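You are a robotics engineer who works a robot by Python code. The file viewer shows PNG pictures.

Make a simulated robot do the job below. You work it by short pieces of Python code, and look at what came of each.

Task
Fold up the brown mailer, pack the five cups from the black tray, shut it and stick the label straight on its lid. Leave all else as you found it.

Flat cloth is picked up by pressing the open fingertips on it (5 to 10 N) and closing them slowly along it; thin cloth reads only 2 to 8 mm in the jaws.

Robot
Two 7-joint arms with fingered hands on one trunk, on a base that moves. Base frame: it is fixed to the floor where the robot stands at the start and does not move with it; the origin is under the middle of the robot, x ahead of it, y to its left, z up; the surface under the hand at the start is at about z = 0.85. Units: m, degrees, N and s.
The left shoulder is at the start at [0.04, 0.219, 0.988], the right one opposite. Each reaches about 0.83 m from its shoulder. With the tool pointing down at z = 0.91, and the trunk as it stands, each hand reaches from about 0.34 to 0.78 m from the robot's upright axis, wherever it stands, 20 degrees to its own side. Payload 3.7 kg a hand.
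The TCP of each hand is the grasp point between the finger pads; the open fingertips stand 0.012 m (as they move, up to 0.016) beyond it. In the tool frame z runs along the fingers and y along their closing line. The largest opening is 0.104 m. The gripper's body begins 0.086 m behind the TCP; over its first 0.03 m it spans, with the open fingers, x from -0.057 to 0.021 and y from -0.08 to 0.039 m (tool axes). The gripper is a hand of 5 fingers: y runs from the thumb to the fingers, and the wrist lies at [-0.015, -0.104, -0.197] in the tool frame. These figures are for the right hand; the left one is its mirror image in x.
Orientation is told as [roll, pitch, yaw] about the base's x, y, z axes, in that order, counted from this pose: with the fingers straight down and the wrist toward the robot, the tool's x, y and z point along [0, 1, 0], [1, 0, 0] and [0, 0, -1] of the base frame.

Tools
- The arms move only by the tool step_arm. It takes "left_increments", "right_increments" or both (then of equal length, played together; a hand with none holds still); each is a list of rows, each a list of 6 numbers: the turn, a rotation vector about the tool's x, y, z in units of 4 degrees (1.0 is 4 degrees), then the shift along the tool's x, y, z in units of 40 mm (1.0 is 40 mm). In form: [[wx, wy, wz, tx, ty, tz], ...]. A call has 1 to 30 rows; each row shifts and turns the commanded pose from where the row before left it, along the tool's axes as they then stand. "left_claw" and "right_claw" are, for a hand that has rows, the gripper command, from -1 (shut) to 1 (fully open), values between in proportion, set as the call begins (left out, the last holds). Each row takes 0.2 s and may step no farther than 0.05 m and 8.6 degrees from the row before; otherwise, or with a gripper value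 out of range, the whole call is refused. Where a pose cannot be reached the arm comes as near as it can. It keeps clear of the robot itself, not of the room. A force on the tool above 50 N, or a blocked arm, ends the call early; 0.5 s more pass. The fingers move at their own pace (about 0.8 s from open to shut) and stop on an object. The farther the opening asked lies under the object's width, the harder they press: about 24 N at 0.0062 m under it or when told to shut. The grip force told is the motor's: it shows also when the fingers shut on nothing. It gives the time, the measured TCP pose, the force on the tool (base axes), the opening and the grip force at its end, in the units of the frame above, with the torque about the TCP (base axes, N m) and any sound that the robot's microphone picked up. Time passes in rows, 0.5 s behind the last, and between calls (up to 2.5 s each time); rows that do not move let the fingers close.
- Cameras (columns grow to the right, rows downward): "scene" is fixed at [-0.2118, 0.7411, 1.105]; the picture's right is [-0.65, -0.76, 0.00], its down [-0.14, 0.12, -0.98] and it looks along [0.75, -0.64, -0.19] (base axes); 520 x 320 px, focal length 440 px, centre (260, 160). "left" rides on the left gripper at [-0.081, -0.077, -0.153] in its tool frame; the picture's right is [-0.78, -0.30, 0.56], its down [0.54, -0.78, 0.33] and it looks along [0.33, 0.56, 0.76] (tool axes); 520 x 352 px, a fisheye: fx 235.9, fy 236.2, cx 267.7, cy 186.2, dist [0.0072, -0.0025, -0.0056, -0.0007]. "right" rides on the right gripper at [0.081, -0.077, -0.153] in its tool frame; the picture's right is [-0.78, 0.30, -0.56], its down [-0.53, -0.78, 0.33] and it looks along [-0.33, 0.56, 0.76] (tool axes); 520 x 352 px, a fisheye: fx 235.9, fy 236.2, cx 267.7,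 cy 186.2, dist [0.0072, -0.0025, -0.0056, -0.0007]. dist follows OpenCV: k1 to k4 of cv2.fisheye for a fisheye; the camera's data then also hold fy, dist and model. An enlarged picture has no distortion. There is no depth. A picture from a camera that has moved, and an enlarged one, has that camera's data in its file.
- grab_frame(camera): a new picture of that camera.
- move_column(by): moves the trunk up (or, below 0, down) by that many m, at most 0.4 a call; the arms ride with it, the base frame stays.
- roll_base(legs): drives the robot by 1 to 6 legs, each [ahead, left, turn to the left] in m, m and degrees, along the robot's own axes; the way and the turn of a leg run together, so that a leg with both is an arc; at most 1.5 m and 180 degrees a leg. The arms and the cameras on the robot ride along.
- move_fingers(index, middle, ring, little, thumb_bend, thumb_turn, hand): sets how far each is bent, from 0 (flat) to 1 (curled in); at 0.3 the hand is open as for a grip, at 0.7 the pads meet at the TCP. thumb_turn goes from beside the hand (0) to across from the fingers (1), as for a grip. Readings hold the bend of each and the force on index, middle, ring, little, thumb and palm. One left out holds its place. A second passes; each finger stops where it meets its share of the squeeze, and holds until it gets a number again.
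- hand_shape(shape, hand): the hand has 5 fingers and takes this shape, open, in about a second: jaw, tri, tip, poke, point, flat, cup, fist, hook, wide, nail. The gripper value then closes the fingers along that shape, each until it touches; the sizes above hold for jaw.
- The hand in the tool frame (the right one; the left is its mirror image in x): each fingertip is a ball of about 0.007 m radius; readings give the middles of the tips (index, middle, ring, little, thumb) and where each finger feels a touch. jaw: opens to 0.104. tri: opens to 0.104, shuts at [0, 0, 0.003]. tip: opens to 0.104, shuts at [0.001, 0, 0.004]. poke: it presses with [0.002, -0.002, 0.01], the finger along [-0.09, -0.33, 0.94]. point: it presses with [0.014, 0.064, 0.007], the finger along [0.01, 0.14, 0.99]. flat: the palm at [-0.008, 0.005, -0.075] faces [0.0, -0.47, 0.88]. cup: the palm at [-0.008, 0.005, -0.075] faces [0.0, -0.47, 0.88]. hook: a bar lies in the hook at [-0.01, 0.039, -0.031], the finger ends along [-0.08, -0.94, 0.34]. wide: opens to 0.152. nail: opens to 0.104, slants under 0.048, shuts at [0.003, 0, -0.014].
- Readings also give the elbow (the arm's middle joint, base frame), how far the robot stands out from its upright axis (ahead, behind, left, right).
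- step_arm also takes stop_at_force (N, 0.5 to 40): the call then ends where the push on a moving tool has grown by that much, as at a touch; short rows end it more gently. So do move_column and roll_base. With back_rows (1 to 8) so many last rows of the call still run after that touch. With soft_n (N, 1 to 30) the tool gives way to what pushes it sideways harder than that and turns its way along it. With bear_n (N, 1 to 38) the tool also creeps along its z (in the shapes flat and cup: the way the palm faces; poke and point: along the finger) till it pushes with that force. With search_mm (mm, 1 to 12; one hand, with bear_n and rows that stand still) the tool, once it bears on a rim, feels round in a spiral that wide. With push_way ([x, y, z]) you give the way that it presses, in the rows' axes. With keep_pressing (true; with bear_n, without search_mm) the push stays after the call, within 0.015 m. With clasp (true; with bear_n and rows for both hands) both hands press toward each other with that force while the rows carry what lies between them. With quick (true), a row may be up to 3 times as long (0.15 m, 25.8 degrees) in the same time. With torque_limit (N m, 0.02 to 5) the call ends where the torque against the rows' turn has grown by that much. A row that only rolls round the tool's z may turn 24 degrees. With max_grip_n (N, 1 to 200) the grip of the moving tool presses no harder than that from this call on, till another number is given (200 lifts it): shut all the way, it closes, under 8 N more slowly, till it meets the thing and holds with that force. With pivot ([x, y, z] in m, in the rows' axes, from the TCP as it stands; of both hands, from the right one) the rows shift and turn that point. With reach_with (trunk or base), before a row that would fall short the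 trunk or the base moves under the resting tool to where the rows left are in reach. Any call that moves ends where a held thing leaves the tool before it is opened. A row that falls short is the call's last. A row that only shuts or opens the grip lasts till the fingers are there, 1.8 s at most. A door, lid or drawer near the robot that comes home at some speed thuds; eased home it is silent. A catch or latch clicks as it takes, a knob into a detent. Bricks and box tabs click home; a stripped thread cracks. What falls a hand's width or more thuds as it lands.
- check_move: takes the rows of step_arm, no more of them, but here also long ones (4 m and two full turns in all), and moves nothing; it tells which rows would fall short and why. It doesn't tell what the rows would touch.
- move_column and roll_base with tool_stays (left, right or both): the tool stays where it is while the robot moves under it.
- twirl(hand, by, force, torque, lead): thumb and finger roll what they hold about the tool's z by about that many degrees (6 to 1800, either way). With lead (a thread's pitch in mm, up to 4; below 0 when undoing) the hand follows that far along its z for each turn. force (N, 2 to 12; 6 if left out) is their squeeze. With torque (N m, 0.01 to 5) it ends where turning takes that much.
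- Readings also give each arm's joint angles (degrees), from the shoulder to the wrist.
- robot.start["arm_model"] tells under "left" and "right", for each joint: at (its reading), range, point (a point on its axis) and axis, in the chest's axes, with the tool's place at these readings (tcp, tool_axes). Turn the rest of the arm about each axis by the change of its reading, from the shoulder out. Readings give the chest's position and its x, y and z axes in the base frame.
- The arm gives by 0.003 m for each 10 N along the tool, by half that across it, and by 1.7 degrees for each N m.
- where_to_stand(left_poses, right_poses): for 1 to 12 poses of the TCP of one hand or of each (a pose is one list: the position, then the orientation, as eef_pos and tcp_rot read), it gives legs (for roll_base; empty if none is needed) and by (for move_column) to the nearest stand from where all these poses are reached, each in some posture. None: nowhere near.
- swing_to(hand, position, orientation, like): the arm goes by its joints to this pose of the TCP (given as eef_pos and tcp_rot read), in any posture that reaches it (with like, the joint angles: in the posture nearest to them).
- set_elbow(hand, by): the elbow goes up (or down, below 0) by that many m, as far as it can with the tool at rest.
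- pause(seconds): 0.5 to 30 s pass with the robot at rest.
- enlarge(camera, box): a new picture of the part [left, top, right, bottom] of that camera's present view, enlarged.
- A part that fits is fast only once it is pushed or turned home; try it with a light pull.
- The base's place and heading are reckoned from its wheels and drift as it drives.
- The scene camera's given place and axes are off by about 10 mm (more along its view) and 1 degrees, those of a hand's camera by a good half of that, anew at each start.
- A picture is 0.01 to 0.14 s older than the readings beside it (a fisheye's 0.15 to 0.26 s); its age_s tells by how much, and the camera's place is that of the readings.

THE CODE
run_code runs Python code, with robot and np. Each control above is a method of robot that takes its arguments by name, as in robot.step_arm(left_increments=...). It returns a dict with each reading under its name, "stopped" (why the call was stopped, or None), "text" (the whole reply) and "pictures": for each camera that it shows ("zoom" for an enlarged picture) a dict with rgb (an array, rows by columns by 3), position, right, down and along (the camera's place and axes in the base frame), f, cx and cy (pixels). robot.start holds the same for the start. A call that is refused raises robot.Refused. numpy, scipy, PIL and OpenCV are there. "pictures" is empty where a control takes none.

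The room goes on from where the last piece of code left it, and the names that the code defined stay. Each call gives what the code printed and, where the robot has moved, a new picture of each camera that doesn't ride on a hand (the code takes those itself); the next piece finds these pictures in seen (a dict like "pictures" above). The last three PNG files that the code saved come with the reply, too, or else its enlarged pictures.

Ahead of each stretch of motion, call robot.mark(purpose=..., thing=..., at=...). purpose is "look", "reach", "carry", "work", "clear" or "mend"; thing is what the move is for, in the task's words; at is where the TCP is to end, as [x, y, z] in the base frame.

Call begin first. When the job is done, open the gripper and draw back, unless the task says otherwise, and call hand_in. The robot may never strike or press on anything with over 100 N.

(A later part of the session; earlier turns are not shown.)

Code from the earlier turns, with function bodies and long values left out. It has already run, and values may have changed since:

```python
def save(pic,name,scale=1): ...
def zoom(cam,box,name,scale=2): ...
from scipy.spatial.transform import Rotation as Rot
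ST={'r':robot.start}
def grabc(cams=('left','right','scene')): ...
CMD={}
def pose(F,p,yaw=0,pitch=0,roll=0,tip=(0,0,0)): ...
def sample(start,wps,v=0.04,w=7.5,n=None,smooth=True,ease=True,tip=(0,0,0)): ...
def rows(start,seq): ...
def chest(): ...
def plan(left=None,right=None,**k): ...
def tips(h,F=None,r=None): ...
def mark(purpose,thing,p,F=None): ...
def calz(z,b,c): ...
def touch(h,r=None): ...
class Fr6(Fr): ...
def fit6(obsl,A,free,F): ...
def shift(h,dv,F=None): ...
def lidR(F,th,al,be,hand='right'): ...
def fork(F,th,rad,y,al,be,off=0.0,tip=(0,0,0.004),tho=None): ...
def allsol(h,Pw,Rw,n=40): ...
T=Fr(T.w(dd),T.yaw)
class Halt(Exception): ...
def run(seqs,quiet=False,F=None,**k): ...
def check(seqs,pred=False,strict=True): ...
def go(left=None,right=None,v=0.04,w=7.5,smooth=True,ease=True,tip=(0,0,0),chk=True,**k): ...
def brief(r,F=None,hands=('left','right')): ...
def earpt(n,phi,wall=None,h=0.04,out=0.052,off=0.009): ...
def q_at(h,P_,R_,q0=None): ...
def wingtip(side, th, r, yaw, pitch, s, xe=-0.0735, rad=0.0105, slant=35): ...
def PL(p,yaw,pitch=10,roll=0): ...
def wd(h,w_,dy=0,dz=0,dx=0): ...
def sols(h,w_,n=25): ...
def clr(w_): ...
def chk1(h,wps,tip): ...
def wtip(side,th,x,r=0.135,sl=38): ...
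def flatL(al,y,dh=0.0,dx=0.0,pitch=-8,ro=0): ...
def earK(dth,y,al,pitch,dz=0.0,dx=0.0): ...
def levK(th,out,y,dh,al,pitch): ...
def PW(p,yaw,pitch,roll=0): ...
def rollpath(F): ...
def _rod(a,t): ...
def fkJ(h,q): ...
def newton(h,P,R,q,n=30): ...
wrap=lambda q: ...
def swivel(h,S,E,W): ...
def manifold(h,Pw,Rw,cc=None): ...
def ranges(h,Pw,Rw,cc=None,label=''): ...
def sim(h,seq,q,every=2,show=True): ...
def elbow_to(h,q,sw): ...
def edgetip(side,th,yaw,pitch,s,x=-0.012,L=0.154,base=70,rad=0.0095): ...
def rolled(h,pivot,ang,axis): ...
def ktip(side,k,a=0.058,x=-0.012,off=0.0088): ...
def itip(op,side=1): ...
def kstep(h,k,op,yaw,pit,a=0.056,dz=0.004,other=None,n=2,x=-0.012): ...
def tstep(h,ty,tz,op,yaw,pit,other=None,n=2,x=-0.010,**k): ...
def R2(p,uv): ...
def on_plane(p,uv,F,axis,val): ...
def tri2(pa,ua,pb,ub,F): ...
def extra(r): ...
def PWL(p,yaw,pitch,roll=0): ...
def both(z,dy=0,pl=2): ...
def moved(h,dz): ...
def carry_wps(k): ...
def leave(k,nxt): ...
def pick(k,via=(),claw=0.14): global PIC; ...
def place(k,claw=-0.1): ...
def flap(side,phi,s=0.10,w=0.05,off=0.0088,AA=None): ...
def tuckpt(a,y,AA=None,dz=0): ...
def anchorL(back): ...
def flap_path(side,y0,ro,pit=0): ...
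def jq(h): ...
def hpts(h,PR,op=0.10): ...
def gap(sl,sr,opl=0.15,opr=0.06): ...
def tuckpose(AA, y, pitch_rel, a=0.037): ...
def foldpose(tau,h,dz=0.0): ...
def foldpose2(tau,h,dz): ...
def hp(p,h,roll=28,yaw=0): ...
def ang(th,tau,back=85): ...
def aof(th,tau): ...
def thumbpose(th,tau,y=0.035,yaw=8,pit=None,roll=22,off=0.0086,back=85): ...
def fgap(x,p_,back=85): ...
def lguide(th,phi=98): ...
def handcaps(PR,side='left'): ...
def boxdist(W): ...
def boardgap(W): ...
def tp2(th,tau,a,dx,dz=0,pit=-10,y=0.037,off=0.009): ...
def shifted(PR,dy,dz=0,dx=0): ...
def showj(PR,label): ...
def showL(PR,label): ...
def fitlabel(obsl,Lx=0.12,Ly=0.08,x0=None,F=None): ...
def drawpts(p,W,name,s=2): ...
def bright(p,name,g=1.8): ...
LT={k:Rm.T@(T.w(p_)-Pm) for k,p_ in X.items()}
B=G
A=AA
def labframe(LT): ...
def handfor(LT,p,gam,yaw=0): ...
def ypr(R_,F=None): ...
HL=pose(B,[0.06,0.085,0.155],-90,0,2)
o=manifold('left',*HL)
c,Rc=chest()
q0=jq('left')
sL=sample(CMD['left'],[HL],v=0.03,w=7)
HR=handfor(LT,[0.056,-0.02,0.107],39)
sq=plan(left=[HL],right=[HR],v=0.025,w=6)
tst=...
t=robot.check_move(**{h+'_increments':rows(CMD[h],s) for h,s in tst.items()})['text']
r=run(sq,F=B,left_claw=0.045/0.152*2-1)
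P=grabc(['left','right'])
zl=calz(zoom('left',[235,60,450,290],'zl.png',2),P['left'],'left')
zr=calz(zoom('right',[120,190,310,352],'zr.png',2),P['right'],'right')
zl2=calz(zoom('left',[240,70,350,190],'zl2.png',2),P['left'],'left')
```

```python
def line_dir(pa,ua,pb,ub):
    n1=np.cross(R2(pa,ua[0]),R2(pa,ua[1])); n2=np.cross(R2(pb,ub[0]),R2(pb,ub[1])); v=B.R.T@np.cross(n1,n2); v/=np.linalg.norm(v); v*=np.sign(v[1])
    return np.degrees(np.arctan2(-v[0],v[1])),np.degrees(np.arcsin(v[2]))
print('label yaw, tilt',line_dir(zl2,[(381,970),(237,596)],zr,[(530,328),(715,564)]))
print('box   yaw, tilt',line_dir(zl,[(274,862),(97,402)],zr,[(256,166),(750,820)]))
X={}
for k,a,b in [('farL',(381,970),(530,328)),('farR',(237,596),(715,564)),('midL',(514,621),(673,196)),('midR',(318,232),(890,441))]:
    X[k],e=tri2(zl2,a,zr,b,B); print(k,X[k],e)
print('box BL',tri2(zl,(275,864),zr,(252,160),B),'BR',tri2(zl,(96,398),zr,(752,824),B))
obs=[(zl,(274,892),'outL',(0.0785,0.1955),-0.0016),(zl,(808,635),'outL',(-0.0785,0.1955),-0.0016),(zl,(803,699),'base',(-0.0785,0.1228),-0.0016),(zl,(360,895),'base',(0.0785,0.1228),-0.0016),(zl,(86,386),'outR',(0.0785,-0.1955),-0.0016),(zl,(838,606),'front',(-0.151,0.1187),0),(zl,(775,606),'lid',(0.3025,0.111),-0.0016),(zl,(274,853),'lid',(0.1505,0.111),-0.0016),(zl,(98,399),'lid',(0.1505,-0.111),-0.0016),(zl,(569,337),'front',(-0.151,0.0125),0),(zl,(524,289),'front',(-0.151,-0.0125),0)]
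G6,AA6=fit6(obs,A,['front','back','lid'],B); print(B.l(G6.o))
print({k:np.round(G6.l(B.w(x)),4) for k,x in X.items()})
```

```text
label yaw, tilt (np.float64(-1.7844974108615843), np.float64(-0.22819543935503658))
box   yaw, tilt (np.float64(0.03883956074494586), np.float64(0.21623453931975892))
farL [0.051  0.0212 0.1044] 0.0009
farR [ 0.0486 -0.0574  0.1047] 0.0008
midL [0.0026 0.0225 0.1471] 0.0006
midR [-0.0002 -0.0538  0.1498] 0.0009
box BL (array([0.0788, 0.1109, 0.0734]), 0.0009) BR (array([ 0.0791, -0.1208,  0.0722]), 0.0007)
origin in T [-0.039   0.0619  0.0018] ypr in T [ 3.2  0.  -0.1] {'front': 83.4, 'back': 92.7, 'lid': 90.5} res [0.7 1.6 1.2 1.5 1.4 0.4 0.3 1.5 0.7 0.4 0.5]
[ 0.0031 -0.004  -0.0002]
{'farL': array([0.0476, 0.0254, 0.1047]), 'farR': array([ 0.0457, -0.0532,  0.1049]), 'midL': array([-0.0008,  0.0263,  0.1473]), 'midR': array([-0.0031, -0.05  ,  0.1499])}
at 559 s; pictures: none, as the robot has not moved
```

```python
e0=(X['farL']+X['farR'])/2
def movedR(dv,yaw=0,base=None):
    P_,R_=base or CMD['right']; Q=Rot.from_rotvec([0,0,np.radians(yaw)]).as_matrix(); o=B.w(e0)
    return o+Q@(P_-o)+B.R@np.array(dv),Q@R_
dv=np.array([0.059,-0.0235,0.073])-e0; print(dv)
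sR=[movedR(dv*[0.5,0.5,0.15],0.9),movedR(dv*[1,1,0.4],1.8),movedR(dv*[1,1,0.65],1.8),movedR(dv*[1,1,0.85],1.8),movedR(dv*[1,1,1.0]+[0,0,0.001],1.8),movedR(dv+[0.0005,0,-0.001],1.8)]
sL=sample(CMD['left'],[pose(B,[0.056,0.07,0.125],-90,0,2)],n=len(sR))
sq={'left':sL,'right':sR}
t=robot.check_move(**{h+'_increments':rows(CMD[h],s) for h,s in sq.items()})['text']; assert 'fall short' not in t,t
mark('carry','label onto the lid of the mailer',B.l(sR[-1][0]))
r=run(sq,F=B)
P=grabc(['left','right'])
zl=calz(zoom('left',[235,70,420,260],'zl.png',2),P['left'],'left'); bright(zl,'zl.png',1.5)
zr=calz(zoom('right',[140,190,310,352],'zr.png',2),P['right'],'right'); bright(zr,'zr.png',1.6)
zs=calz(zoom('scene',[300,110,440,200],'zs.png',2),seen['scene'],'scene')
```

```text
[ 0.0092 -0.0054 -0.0316]
t 560.9 stopped: None
  left tcp [0.0554 0.0701 0.1236] ypr [-89.9  -0.4   2.1] F [0.3 0.4 0.6] ff [0.0, 0.0, 0.0, 0.1, 0.1, 0.0] open 0.0458 err [-0.6  0.1 -1.4] elbow [-0.138  0.428  0.502]
  right tcp [-0.0307 -0.0135  0.1299] ypr [ 70.3 -61.5 -56.4] F [-0.4 -0.3  0.1] ff [5.6, 6.1, 1.0, 0.0, 17.7, 0.0] open 0.0004 err [0.8 1.4 0.6] elbow [-0.443 -0.291  0.119]
at 561 s; pictures: scene, zl.png, zr.png, zs.png
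```

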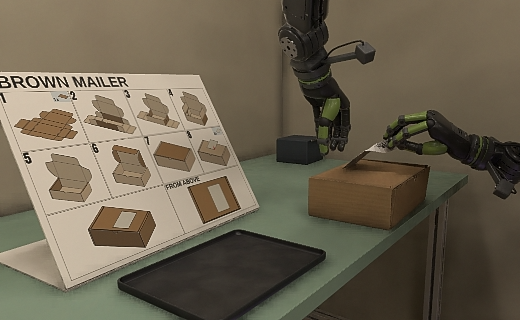

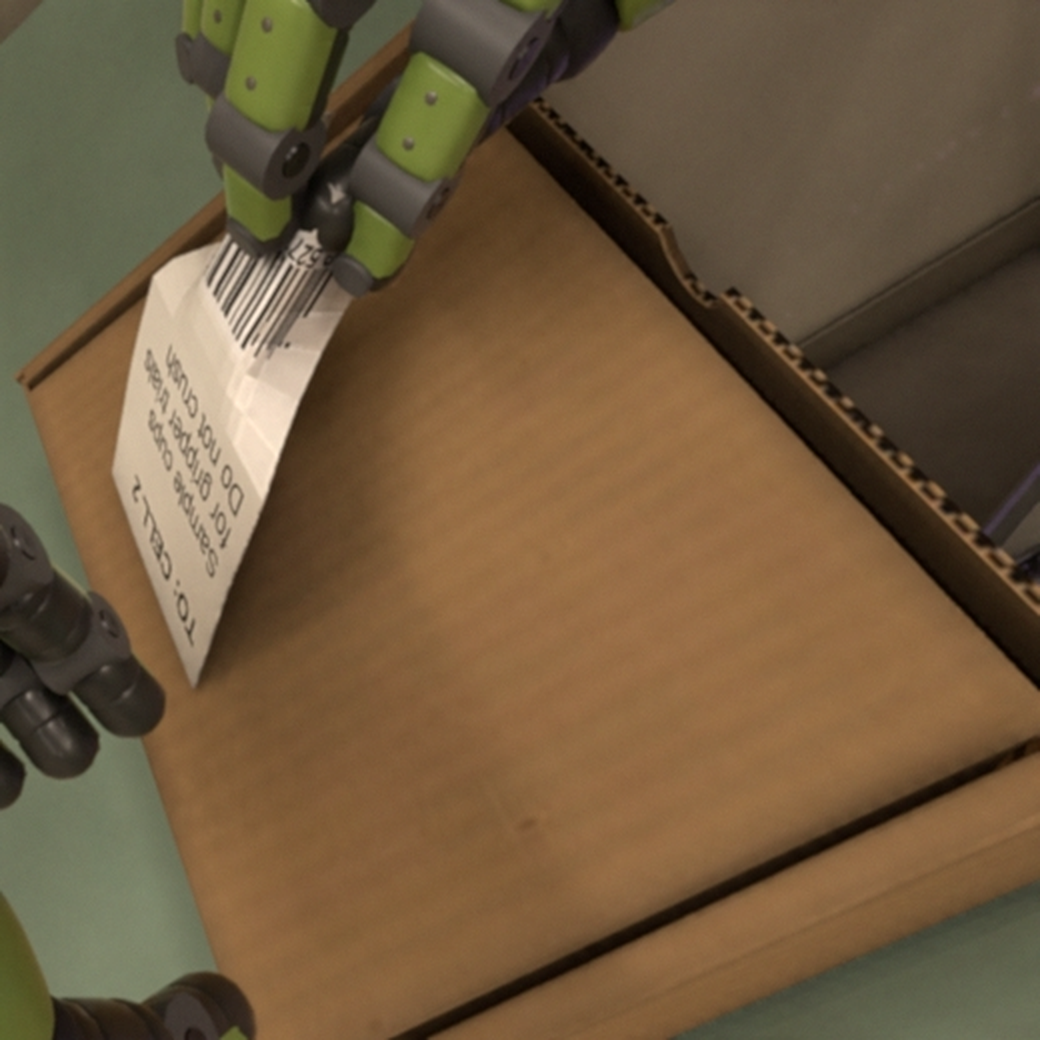

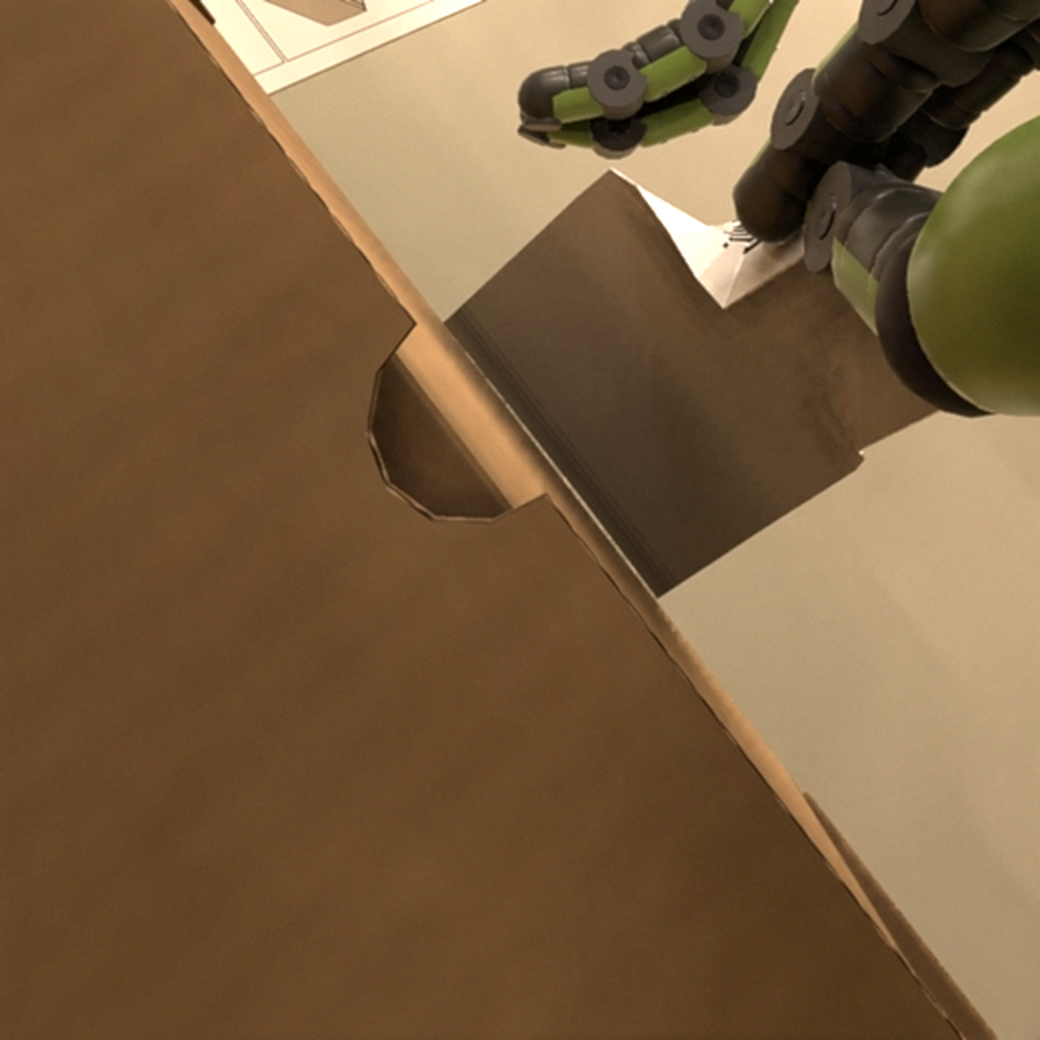

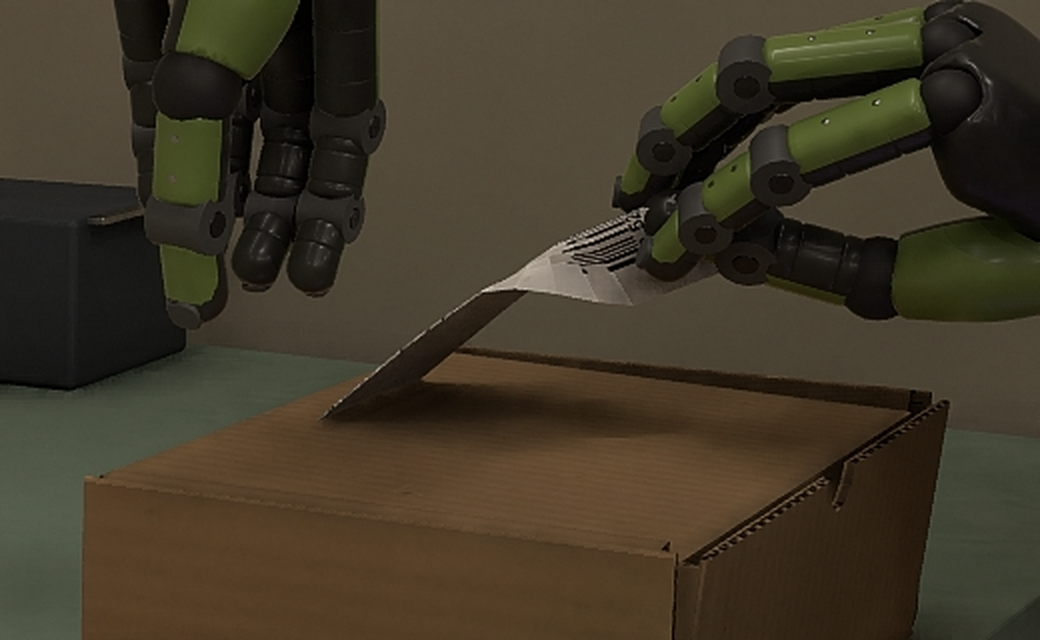

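```python
def onl(p,u,z=0.0735): return on_plane(p,u,B,2,z)
a_,b_=onl(zl,(196,688)),onl(zl,(112,470)); print(a_,b_,'yaw',np.degrees(np.arctan2(-(a_-b_)[0],(a_-b_)[1])),np.linalg.norm(a_-b_))
c_,d_=onl(zl,(216,972)),onl(zl,(29,398)); print(c_,d_,'yaw',np.degrees(np.arctan2(-(c_-d_)[0],(c_-d_)[1])))
c_,d_=onl(zl,(1036,683),0.070),onl(zl,(508,130),0.070); print(c_,d_,'yaw',np.degrees(np.arctan2(-(c_-d_)[0],(c_-d_)[1])))
print('lid left',onl(zl,(385,1036),0.073),onl(zl,(1030,738),0.070),'right',onl(zl,(32,391)))
print(ST['r']['left_fingertips'])
```

```text
[0.0619 0.0144 0.0735] [ 0.0623 -0.0662  0.0735] yaw 0.24249744221272884 0.08065880005422575
[0.0822 0.0802 0.0735] [ 0.0812 -0.1179  0.0735] yaw -0.26886763828871285
[-0.0741  0.1018  0.07  ] [-0.0738 -0.0745  0.07  ] yaw 0.10162798083889815
lid left [0.0506 0.1076 0.073 ] [-0.0682  0.1087  0.07  ] right [ 0.0793 -0.1196  0.0735]
[[-0.0052, 0.0291, 0.0042], [0.0111, 0.0302, 0.004], [0.0262, 0.0291, -0.0004], [0.043, 0.0315, -0.0115], [0.0003, -0.0313, 0.0027]]
at 561 s; pictures: none, as the robot has not moved
```

```python
sL=sample(CMD['left'],[pose(B,[0.053,0.015,0.121],-90,0,2),pose(B,[0.0505,-0.025,0.109],-90,0,2)],v=0.022)
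n0=len(sL)
zz=[0.102,0.096,0.090,0.085,0.0825]
sL+=[pose(B,[0.0505,-0.025,z],-90,0,2) for z in zz]
sR=[CMD['right']]*n0+[shift('right',np.array([0.005,0,-0.0048])*f,B) for f in (0.1,0.4,0.75,1,1)]
sq={'left':sL,'right':sR}
t=robot.check_move(**{h+'_increments':rows(CMD[h],s) for h,s in sq.items()})['text']; assert 'fall short' not in t,t
print([float(g[0]) for g in gap(sL,sR,opl=0.046,opr=0)])
mark('work','far end of the label, pressed on the lid',B.l(sL[-1][0]))
r=run(sq,F=B)
print(touch('left'))
P=grabc(['left','right'])
zl=calz(zoom('left',[215,90,420,310],'zl.png',2),P['left'],'left'); bright(zl,'zl.png',1.5)
zs=calz(zoom('scene',[300,110,440,200],'zs.png',2),seen['scene'],'scene')
```

```text
[0.089, 0.083, 0.08, 0.075, 0.072, 0.071, 0.07, 0.069, 0.067, 0.066, 0.067]
t 563.6 stopped: None
  left tcp [ 0.0507 -0.0273  0.0872] ypr [-89.9  -0.2   2.3] F [-0.8  0.5  8.5] ff [0.1, 1.6, 0.1, 0.1, 7.4, 0.1] open 0.047 err [ 0.2 -2.3  4.7] elbow [-0.105  0.345  0.47 ]
  right tcp [-0.0257 -0.014   0.1238] ypr [ 70.  -61.4 -55.8] F [ 0.8  0.3 -1.7] ff [7.4, 5.5, 0.6, 0.0, 18.4, 0.0] open 0.0 err [ 0.7  0.9 -0.7] elbow [-0.438 -0.293  0.116]
[None, [0.0583, -0.0567, 0.0755], None, None, [0.0511, 0.0066, 0.0755]]
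at 564 s; pictures: scene, zl.png, zs.png
```

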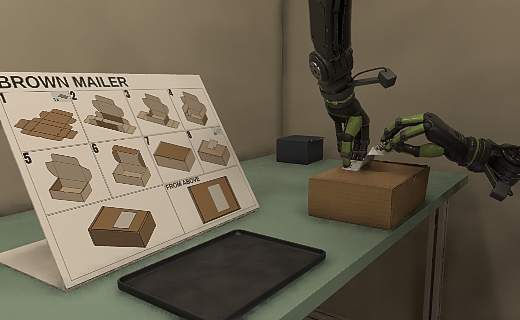

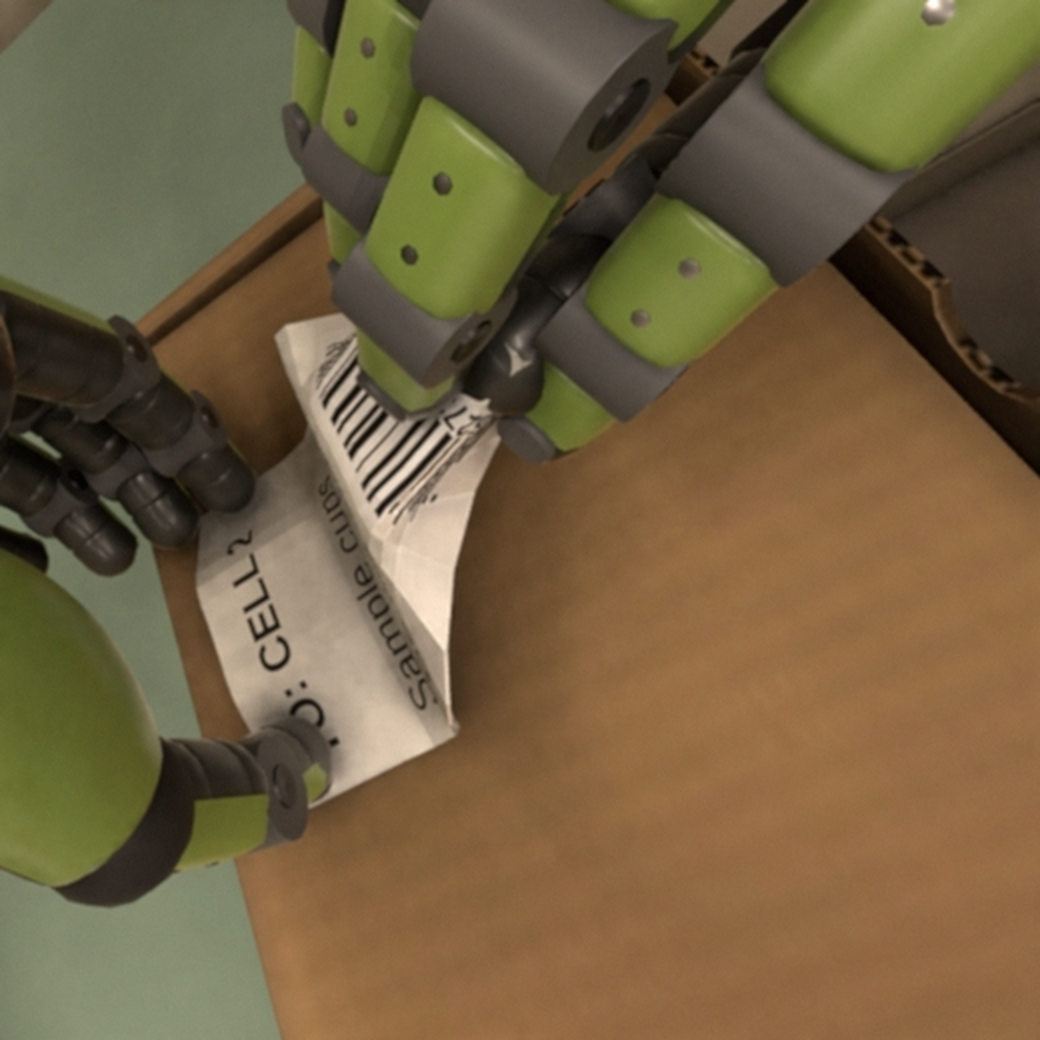

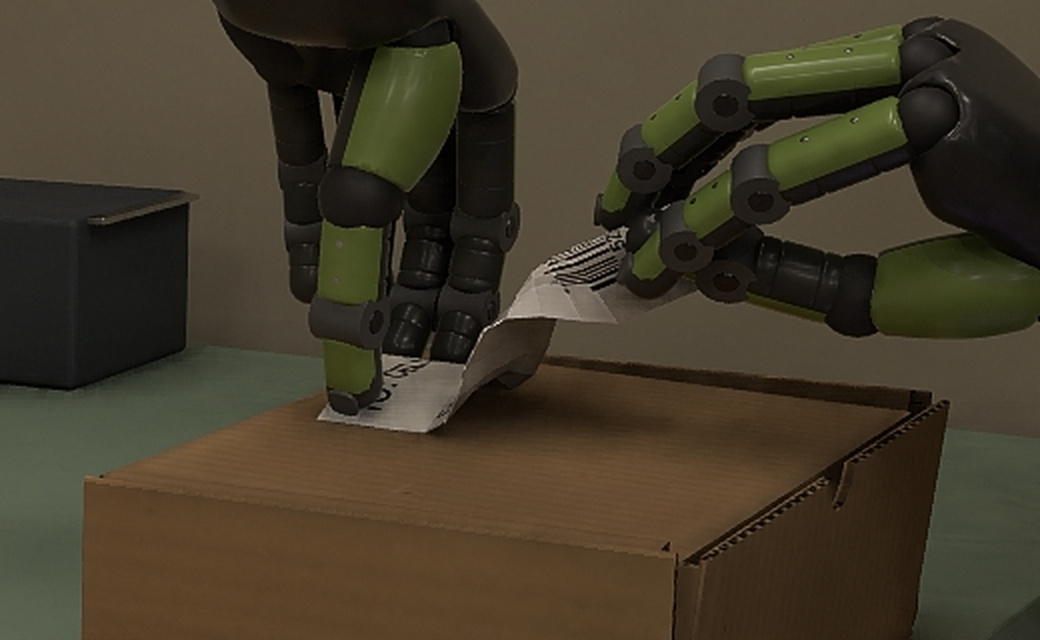

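```python
RECT=np.array([[0.062,0.0144,0.0745],[0.0623,-0.0662,0.0745],[-0.0577,-0.0667,0.072],[-0.058,0.0139,0.072]])
def rectpts(RECT): return B.w(np.vstack([np.linspace(RECT[i],RECT[(i+1)%4],9) for i in range(4)]))
zl2=calz(zoom('left',[225,150,315,250],'zl2.png',2),P['left'],'left'); drawpts(zl2,rectpts(RECT),'zl2.png')
zr=calz(zoom('right',[170,200,300,330],'zr.png',2),P['right'],'right'); bright(zr,'zr.png',2.0)
zs=calz(zoom('scene',[332,140,392,178],'zs.png',2),seen['scene'],'scene'); bright(zs,'zs.png',1.6)
print(tips('left'))
```

```text
[[ 0.0458 -0.0565  0.0829]
 [ 0.0621 -0.0575  0.0838]
 [ 0.077  -0.0564  0.0888]
 [ 0.0933 -0.0587  0.1005]
 [ 0.0513  0.0047  0.0842]]
at 564 s; pictures: zl2.png, zr.png, zs.png
```

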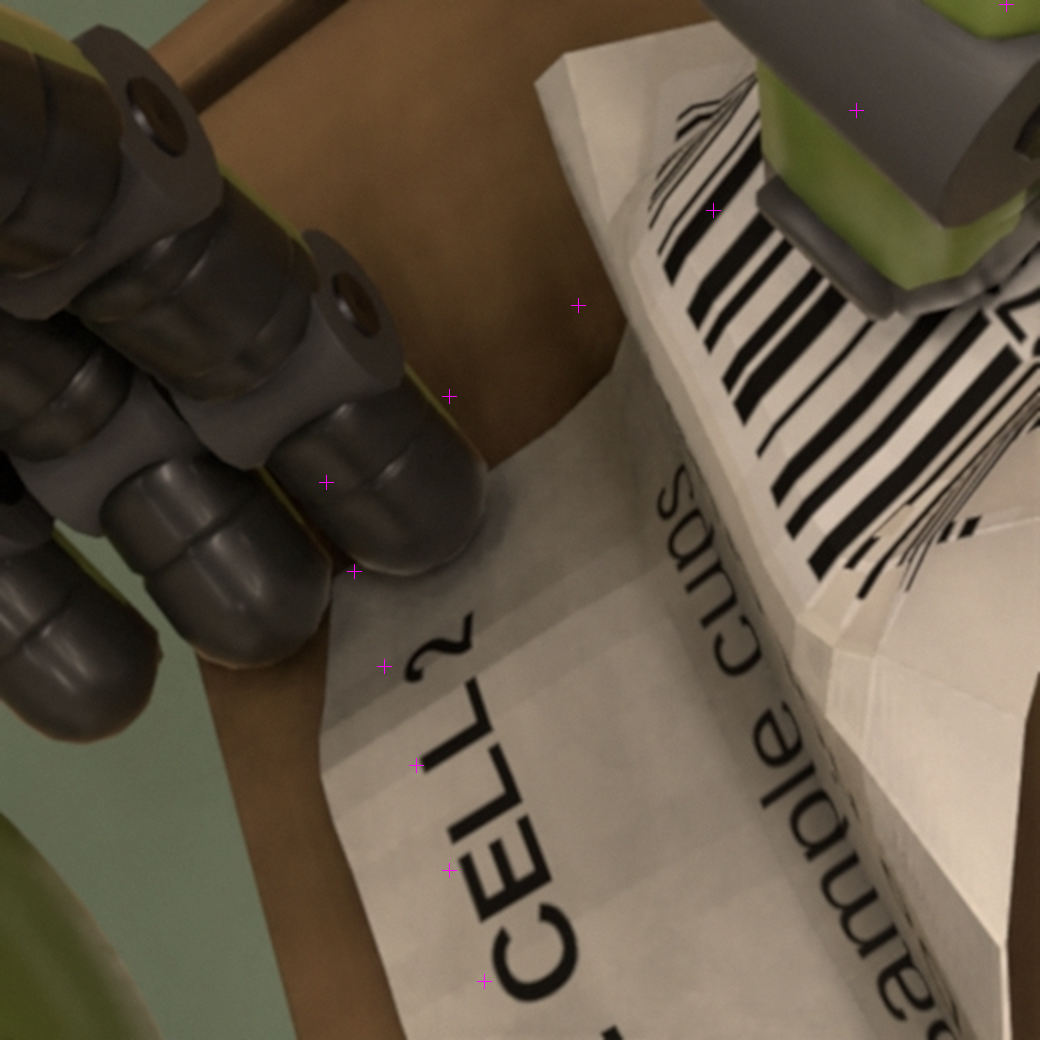

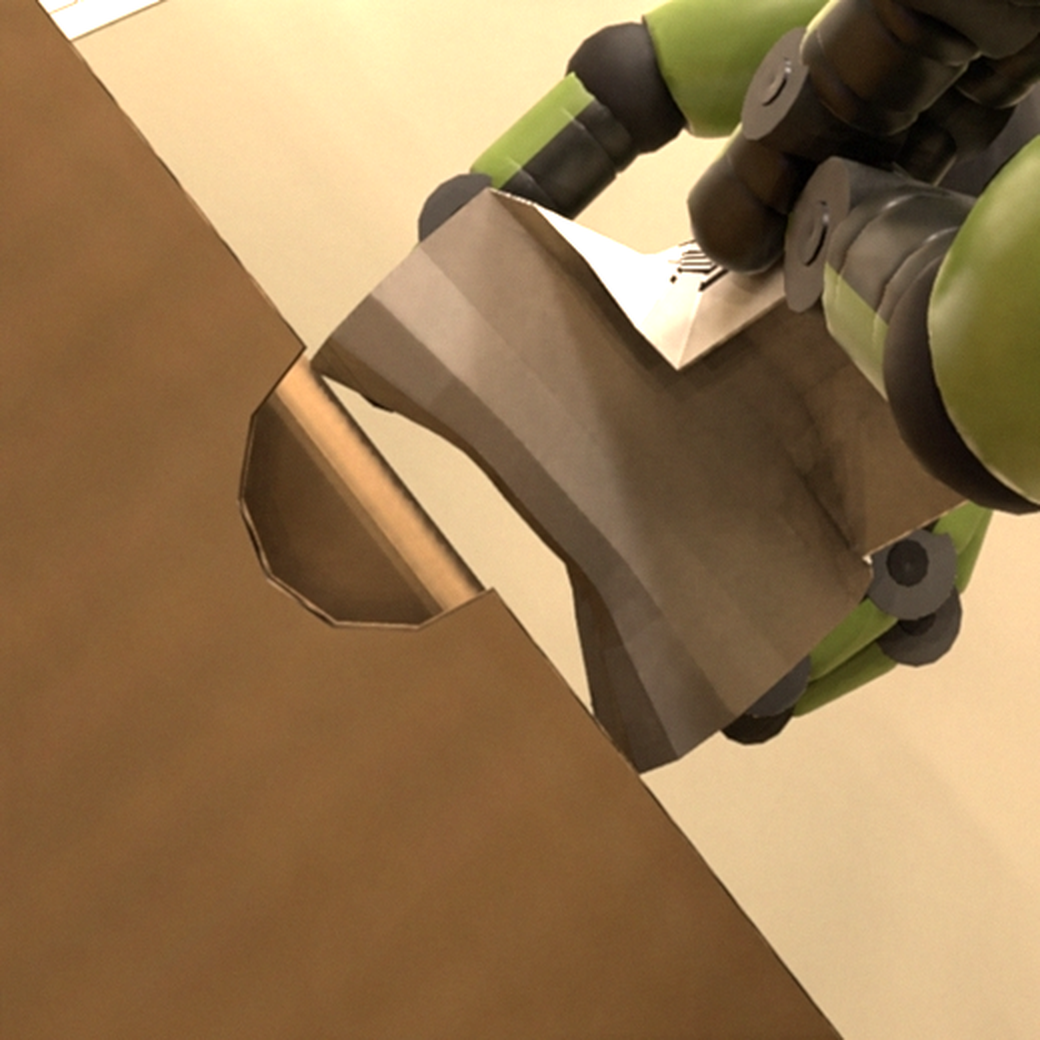

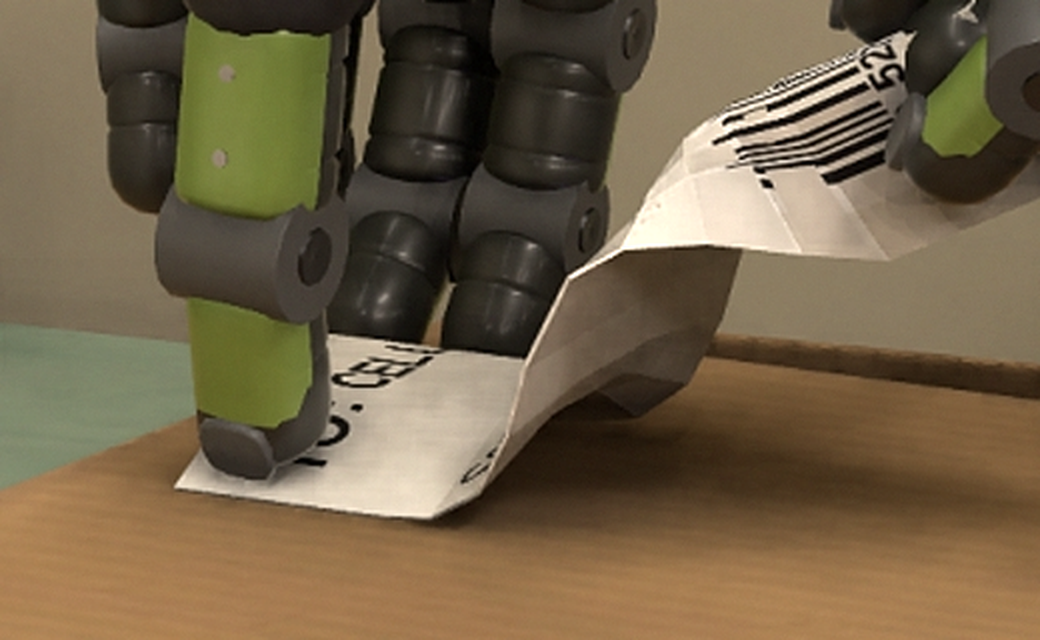

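```python
print('right edge pts',[np.round(onl(zl2,u,0.0745),4) for u in [(335,575),(490,470),(555,426),(611,371)]])
print('left pts',[np.round(onl(zl,u,0.0745),4) for u in [(310,806),(458,733)]])
print('row1 left',tri2(zl,(458,733),zr,(312,365),B),'row1 right',tri2(zl2,(611,371),zr,(645,772),B))
print('row2 left',tri2(zl,(447,652),zr,(492,188),B),'row2 right',tri2(zl2,(535,84),zr,(868,598),B))
print('far arch node',tri2(zl2,(321,770),zr,(567,560),B))
print('scene L',np.round(on_plane(zs,(175,487),B,2,0.0745),4),np.round(on_plane(zs,(435,517),B,2,0.0745),4),np.round(on_plane(zs,(637,417),B,2,0.0745),4))
```

```text
right edge pts [array([ 0.0644, -0.0572,  0.0745]), array([ 0.0458, -0.0569,  0.0745]), array([ 0.0384, -0.0568,  0.0745]), array([ 0.0315, -0.0582,  0.0745])]
left pts [array([0.0601, 0.0161, 0.0745]), array([0.0247, 0.0162, 0.0745])]
row1 left (array([0.0265, 0.013 , 0.0707]), 0.0046) row1 right (array([ 0.0326, -0.0621,  0.0719]), 0.0036)
row2 left (array([0.0096, 0.0123, 0.1039]), 0.0019) row2 right (array([ 0.0142, -0.063 ,  0.1077]), 0.0045)
far arch node (array([ 0.0658, -0.0373,  0.0837]), 0.0032)
scene L [0.0575 0.0142 0.0745] [0.0239 0.0145 0.0745] [ 0.0264 -0.06    0.0745]
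at 564 s; pictures: none, as the robot has not moved
```

```python
p0=CMD['right']
sR=[p0,shift('right',[0,0,0.002],B)]+sample(shift('right',[0,0,0.002],B),[shift('right',[-0.022,-0.004,0.005],B),shift('right',[-0.047,-0.015,0.008],B)],v=0.012)
t=robot.check_move(right_increments=rows(CMD['right'],sR))['text']; print(t[:200]); assert 'fall short' not in t
q=sim('right',sR,jq('right'),every=3)
mark('clear','label',B.l(sR[-1][0]))
r=run({'right':sR},F=B,right_claw=0.03/0.152*2-1)
print(touch('left'),tips('right'))
P=grabc(['left','right'])
zl=calz(zoom('left',[215,90,420,310],'zl.png',2),P['left'],'left'); drawpts(zl,rectpts(RECT),'zl.png')
zr=calz(zoom('right',[150,170,310,330],'zr.png',2),P['right'],'right'); bright(zr,'zr.png',1.7)
zs=calz(zoom('scene',[325,130,415,186],'zs.png',2),seen['scene'],'scene'); bright(zs,'zs.png',1.5)
```

```text
every row is in reach
right fingertips at the last pose, as now bent (base frame): [[0.237, -0.034, 0.979], [0.249, -0.038, 0.996], [0.252, -0.058, 0.994], [0.25, -0.071, 1.007], [0.239, -0.037, 0.989
0 [ -19.   35.  -39.  127. -117.  -30.  101.] elb [-0.438 -0.292  0.117] wr [-0.261 -0.059  0.094] sw -31  
3 [ -21.   37.  -40.  129. -118.  -31.  101.] elb [-0.448 -0.299  0.124] wr [-0.276 -0.063  0.099] sw -30  
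6 [ -26.   41.  -41.  132. -121.  -36.  102.] elb [-0.461 -0.319  0.144] wr [-0.303 -0.075  0.102] sw -32  
7 [ -27.   42.  -41.  132. -121.  -36.  102.] elb [-0.462 -0.322  0.148] wr [-0.307 -0.077  0.102] sw -33  
t 567.1 stopped: None
  left tcp [ 0.0499 -0.026   0.0859] ypr [-90.   -0.3   2.2] F [0.3 0.5 7.1] ff [1.7, 0.1, 0.0, 0.0, 5.0, 0.0] open 0.0426 err [-0.6 -1.   3.4] elbow [-0.105  0.35   0.469]
  right tcp [-0.0718 -0.0276  0.1307] ypr [ 70.1 -61.6 -55.9] F [-0.2 -0.  -0.8] ff [0.0, 0.1, 0.1, 0.1, 0.1, 0.0] open 0.0293 err [ 1.7  2.3 -1.8] elbow [-0.464 -0.321  0.147]
[[0.0405, -0.057, 0.0733], None, None, None, [0.0452, 0.0076, 0.0732]] [[-0.0662 -0.0124  0.1462]
 [-0.0614 -0.0262  0.1534]
 [-0.0589 -0.0414  0.1624]
 [-0.0685 -0.0552  0.1727]
 [-0.0727 -0.0376  0.1096]]
at 567 s; pictures: scene, zl.png, zr.png, zs.png
```

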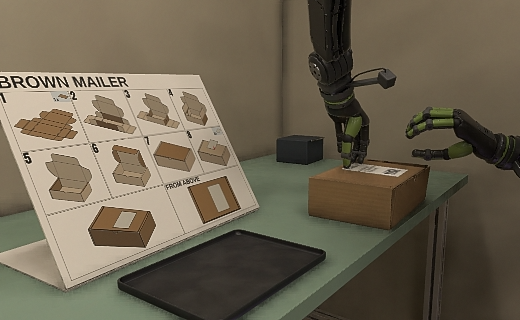

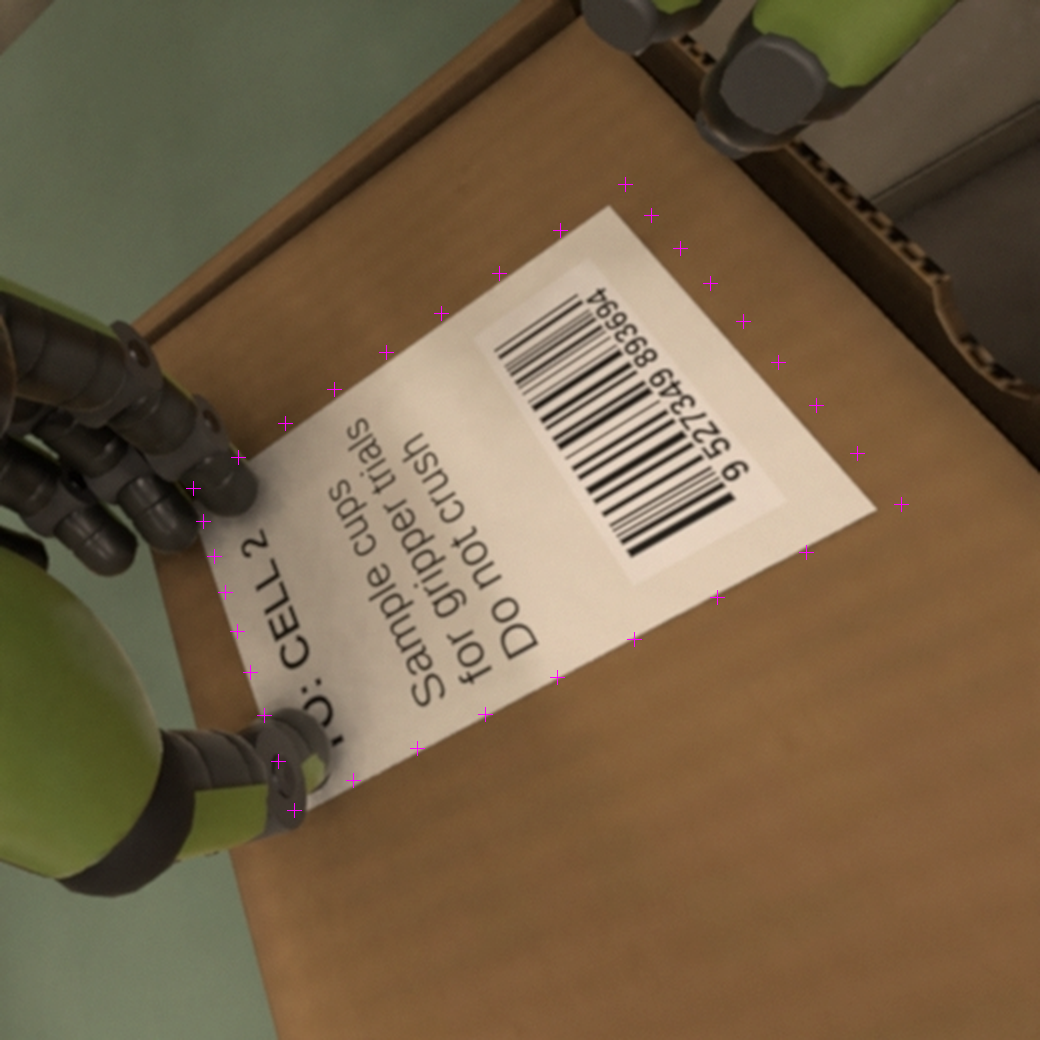

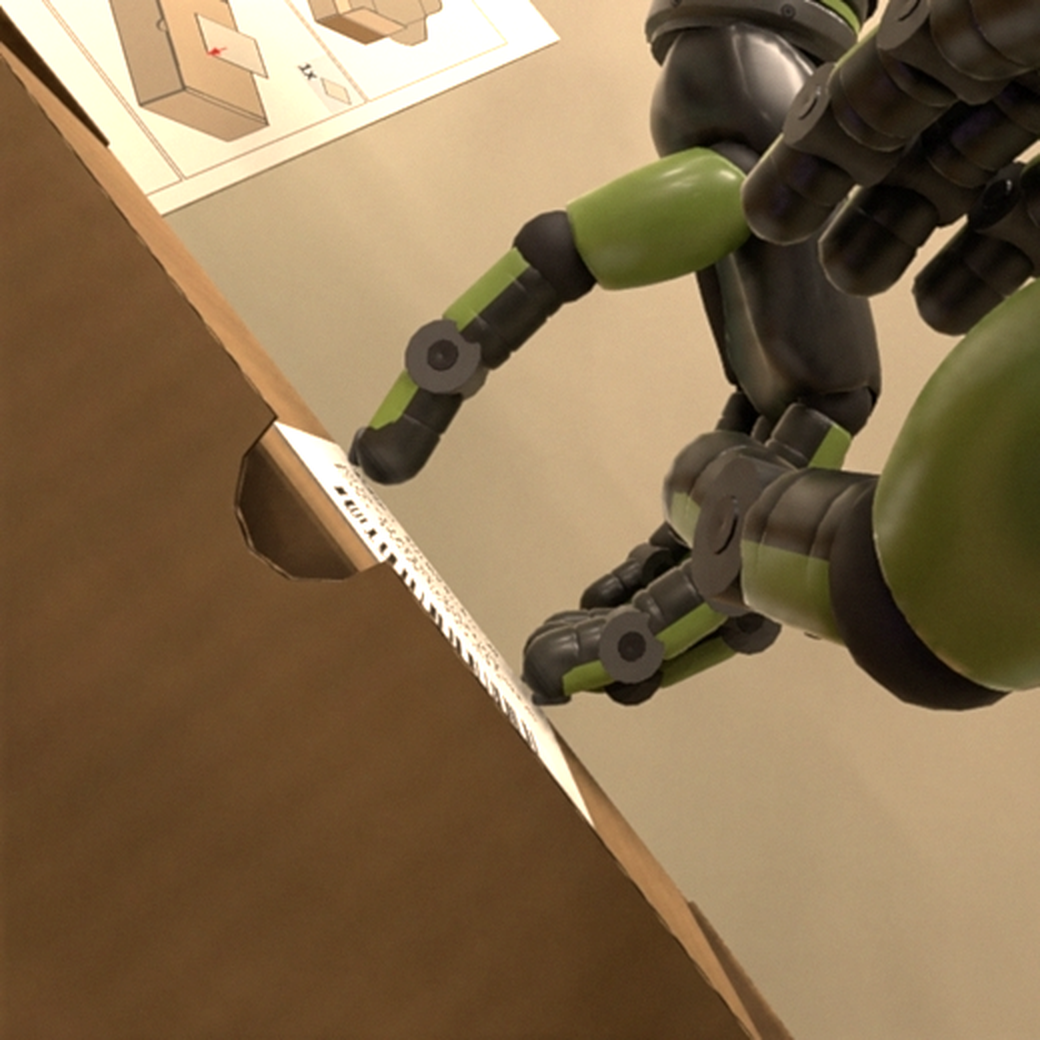

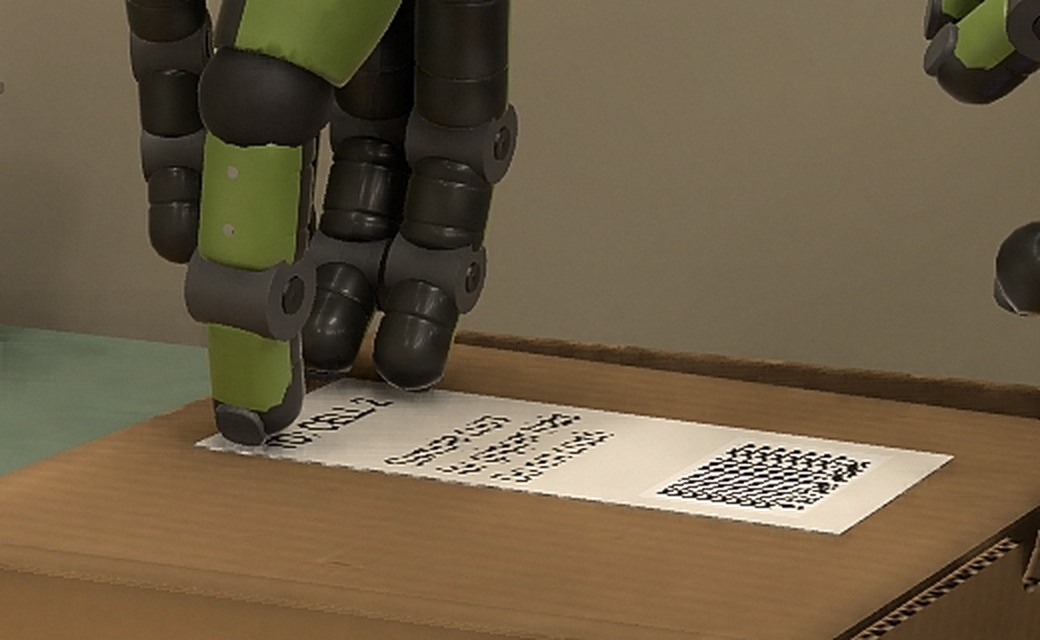

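```python
print([np.round(onl(zl,u,z),4) for u,z in [((609,205),0.071),((877,510),0.071),((310,808),0.0735),((250,457),0.0735)]])
Rb=Rot.from_rotvec([0,0,np.radians(10)]).as_matrix()@CMD['right'][1]
tipsC=np.array([[0.006,0.013,0.004],[-0.011,0.013,0.004],[-0.027,0.014,0],[-0.042,0.016,-0.012],[0,-0.014,0.003]])
print(np.round(tipsC@Rb.T@B.R,4))
blk=(B.w([-0.105,-0.03,0.042]),Rb)
sR=sample(CMD['right'],[(B.w([-0.108,-0.03,0.112]),Rot.from_rotvec([0,0,np.radians(4)]).as_matrix()@CMD['right'][1]),(B.w([-0.115,-0.03,0.07]),Rb),(B.w([-0.111,-0.03,0.046]),Rb),blk],v=0.02)
print(len(sR),robot.check_move(right_increments=rows(CMD['right'],sR))['text'].split('\n')[0])
q=sim('right',sR,jq('right'),every=2)
for p_ in sR: print(np.round(B.l(p_[0]+tipsC@p_[1].T)[[2,4]],3).tolist())
sS=[pose(B,[x,-0.025,0.0825-0.003*(0.05-x)/0.1],-90,0,2) for x in np.linspace(0.04,-0.046,6)]
print(robot.check_move(left_increments=rows(CMD['left'],sS),right_increments=rows(CMD['right'],sR[:6]))['text'].split('\n')[0]); q=sim('left',sS,jq('left'),every=5)
print([float(g[0]) for g in gap(sS,[blk]*6,opl=0.046,opr=0.012)])
```

```text
[array([-0.053 , -0.0656,  0.071 ]), array([-0.0549,  0.0127,  0.071 ]), array([0.0588, 0.0151, 0.0735]), array([ 0.0445, -0.0647,  0.0735])]
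[[ 0.0021  0.0124  0.008 ]
 [ 0.0094 -0.0014  0.0147]
 [ 0.0128 -0.0153  0.0229]
 [ 0.0087 -0.0307  0.0339]
 [ 0.0015 -0.0056 -0.0131]]
7 every row is in reach
0 [ -28.   43.  -42.  132. -124.  -38.  104.] elb [-0.463 -0.328  0.155] wr [-0.315 -0.081  0.099] sw -33  
2 [ -27.   48.  -47.  128. -131.  -45.  112.] elb [-0.453 -0.347  0.171] wr [-0.333 -0.097  0.074] sw -46  
4 [ -22.   50.  -51.  119. -137.  -49.  122.] elb [-0.434 -0.35   0.169] wr [-0.326 -0.112  0.036] sw -67  
6 [ -19.   47.  -53.  113. -138.  -50.  125.] elb [-0.427 -0.341  0.157] wr [-0.316 -0.111  0.012] sw -66  
[[-0.073, -0.047, 0.152], [-0.083, -0.036, 0.116]]
[[-0.09, -0.047, 0.144], [-0.1, -0.036, 0.108]]
[[-0.099, -0.046, 0.127], [-0.109, -0.036, 0.091]]
[[-0.102, -0.046, 0.108], [-0.113, -0.036, 0.072]]
[[-0.102, -0.045, 0.089], [-0.113, -0.036, 0.053]]
[[-0.099, -0.045, 0.07], [-0.11, -0.036, 0.034]]
[[-0.092, -0.045, 0.065], [-0.103, -0.036, 0.029]]
every row is in reach
0 [ 110.    3. -136.   91.  -23.   16.  123.] elb [-0.107  0.345  0.47 ] wr [0.001 0.148 0.282] sw -136  
5 [ 118.   -2. -140.  110.  -21.   -1.  128.] elb [-0.122  0.321  0.51 ] wr [-0.085  0.143  0.279] sw -144  
[0.137, 0.12, 0.103, 0.086, 0.069, 0.052]
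at 567 s; pictures: scene
```

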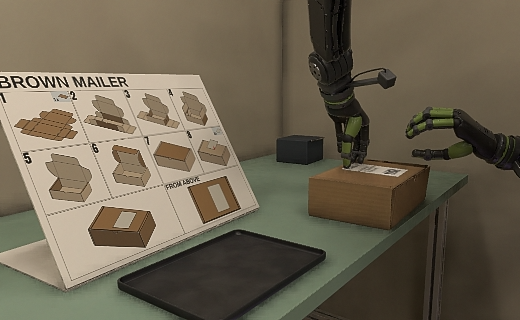

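```python
Rb=CMD['right'][1]
blk=(B.w([-0.1035,-0.022,0.044]),Rb)
sR=sample(CMD['right'],[(B.w([-0.103,-0.024,0.112]),Rb),(B.w([-0.112,-0.022,0.075]),Rb),(B.w([-0.109,-0.022,0.049]),Rb),blk],v=0.02)
t=robot.check_move(right_increments=rows(CMD['right'],sR))['text'].split('\n')[0]; print(t); assert 'fall short' not in t
q=sim('right',sR,jq('right'),every=2)
mark('reach','front wall of the mailer, to steady it',B.l(blk[0]))
r=run({'right':sR},F=B,right_claw=0.012/0.152*2-1)
print(tips('right'),touch('right'))
assert np.linalg.norm(r['right_ft_force'])<4
mark('work','label, rubbed onto the lid',[-0.046,-0.025,0.083])
sS=[pose(B,[x,-0.025,0.0822-0.003*(0.05-x)/0.1],-90,0,2) for x in (0.044,0.036,0.028,0.020)]
r=run({'left':sS},F=B)
print(touch('left'),touch('right'))
P=grabc(['left'])
zl=calz(zoom('left',[215,90,420,310],'zl.png',2),P['left'],'left'); drawpts(zl,rectpts(RECT),'zl.png')
zs=calz(zoom('scene',[315,130,455,220],'zs.png',2),seen['scene'],'scene'); bright(zs,'zs.png',1.5)
```

```text
every row is in reach
0 [ -28.   42.  -42.  132. -123.  -38.  103.] elb [-0.467 -0.323  0.151] wr [-0.316 -0.076  0.099] sw -29  
2 [ -29.   42.  -46.  127. -129.  -44.  106.] elb [-0.472 -0.322  0.153] wr [-0.34  -0.073  0.073] sw -16  
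4 [ -27.   41.  -49.  120. -133.  -49.  111.] elb [-0.467 -0.316  0.146] wr [-0.346 -0.072  0.038] sw -12  
6 [ -24.   39.  -50.  114. -134.  -51.  114.] elb [-0.459 -0.309  0.136] wr [-0.337 -0.071  0.014] sw -18  
t 569.0 stopped: None
  left tcp [ 0.0497 -0.0263  0.0854] ypr [-90.   -0.2   2.2] F [-0.1 -0.7  5.8] ff [0.0, 0.0, 0.0, 0.0, 5.2, 0.0] open 0.0459 err [-0.8 -1.3  2.9] elbow [-0.105  0.345  0.471]
  right tcp [-0.1045 -0.0212  0.0447] ypr [ 70.1 -61.6 -56. ] F [ 0.8 -0.2 -0.1] ff [0.1, 0.0, 0.1, 0.0, 0.0, 0.0] open 0.0129 err [-1.   0.8  0.7] elbow [-0.458 -0.308  0.136]
[[-0.1008 -0.0093  0.0528]
 [-0.0955 -0.0248  0.0585]
 [-0.0939 -0.0396  0.0685]
 [-0.1026 -0.0527  0.0791]
 [-0.1039 -0.0275  0.0312]] None
t 570.3 stopped: None
  left tcp [ 0.0213 -0.0269  0.0845] ypr [-90.   -0.1   2.3] F [ 1.7 -0.2  6. ] ff [0.0, 0.0, 0.1, 0.0, 5.9, 0.0] open 0.0467 err [ 1.3 -1.9  3.2] elbow [-0.112  0.343  0.487]
  right tcp [-0.1041 -0.0213  0.0445] ypr [ 70.1 -61.5 -56. ] F [ 0.1  0.3 -0.2] ff [0.0, 0.0, 0.1, 0.1, 0.0, 0.0] open 0.0129 err [-0.6  0.7  0.5] elbow [-0.458 -0.308  0.136]
[None, None, None, None, [0.0182, 0.0078, 0.073]] None
at 570 s; pictures: scene, zl.png, zs.png
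```

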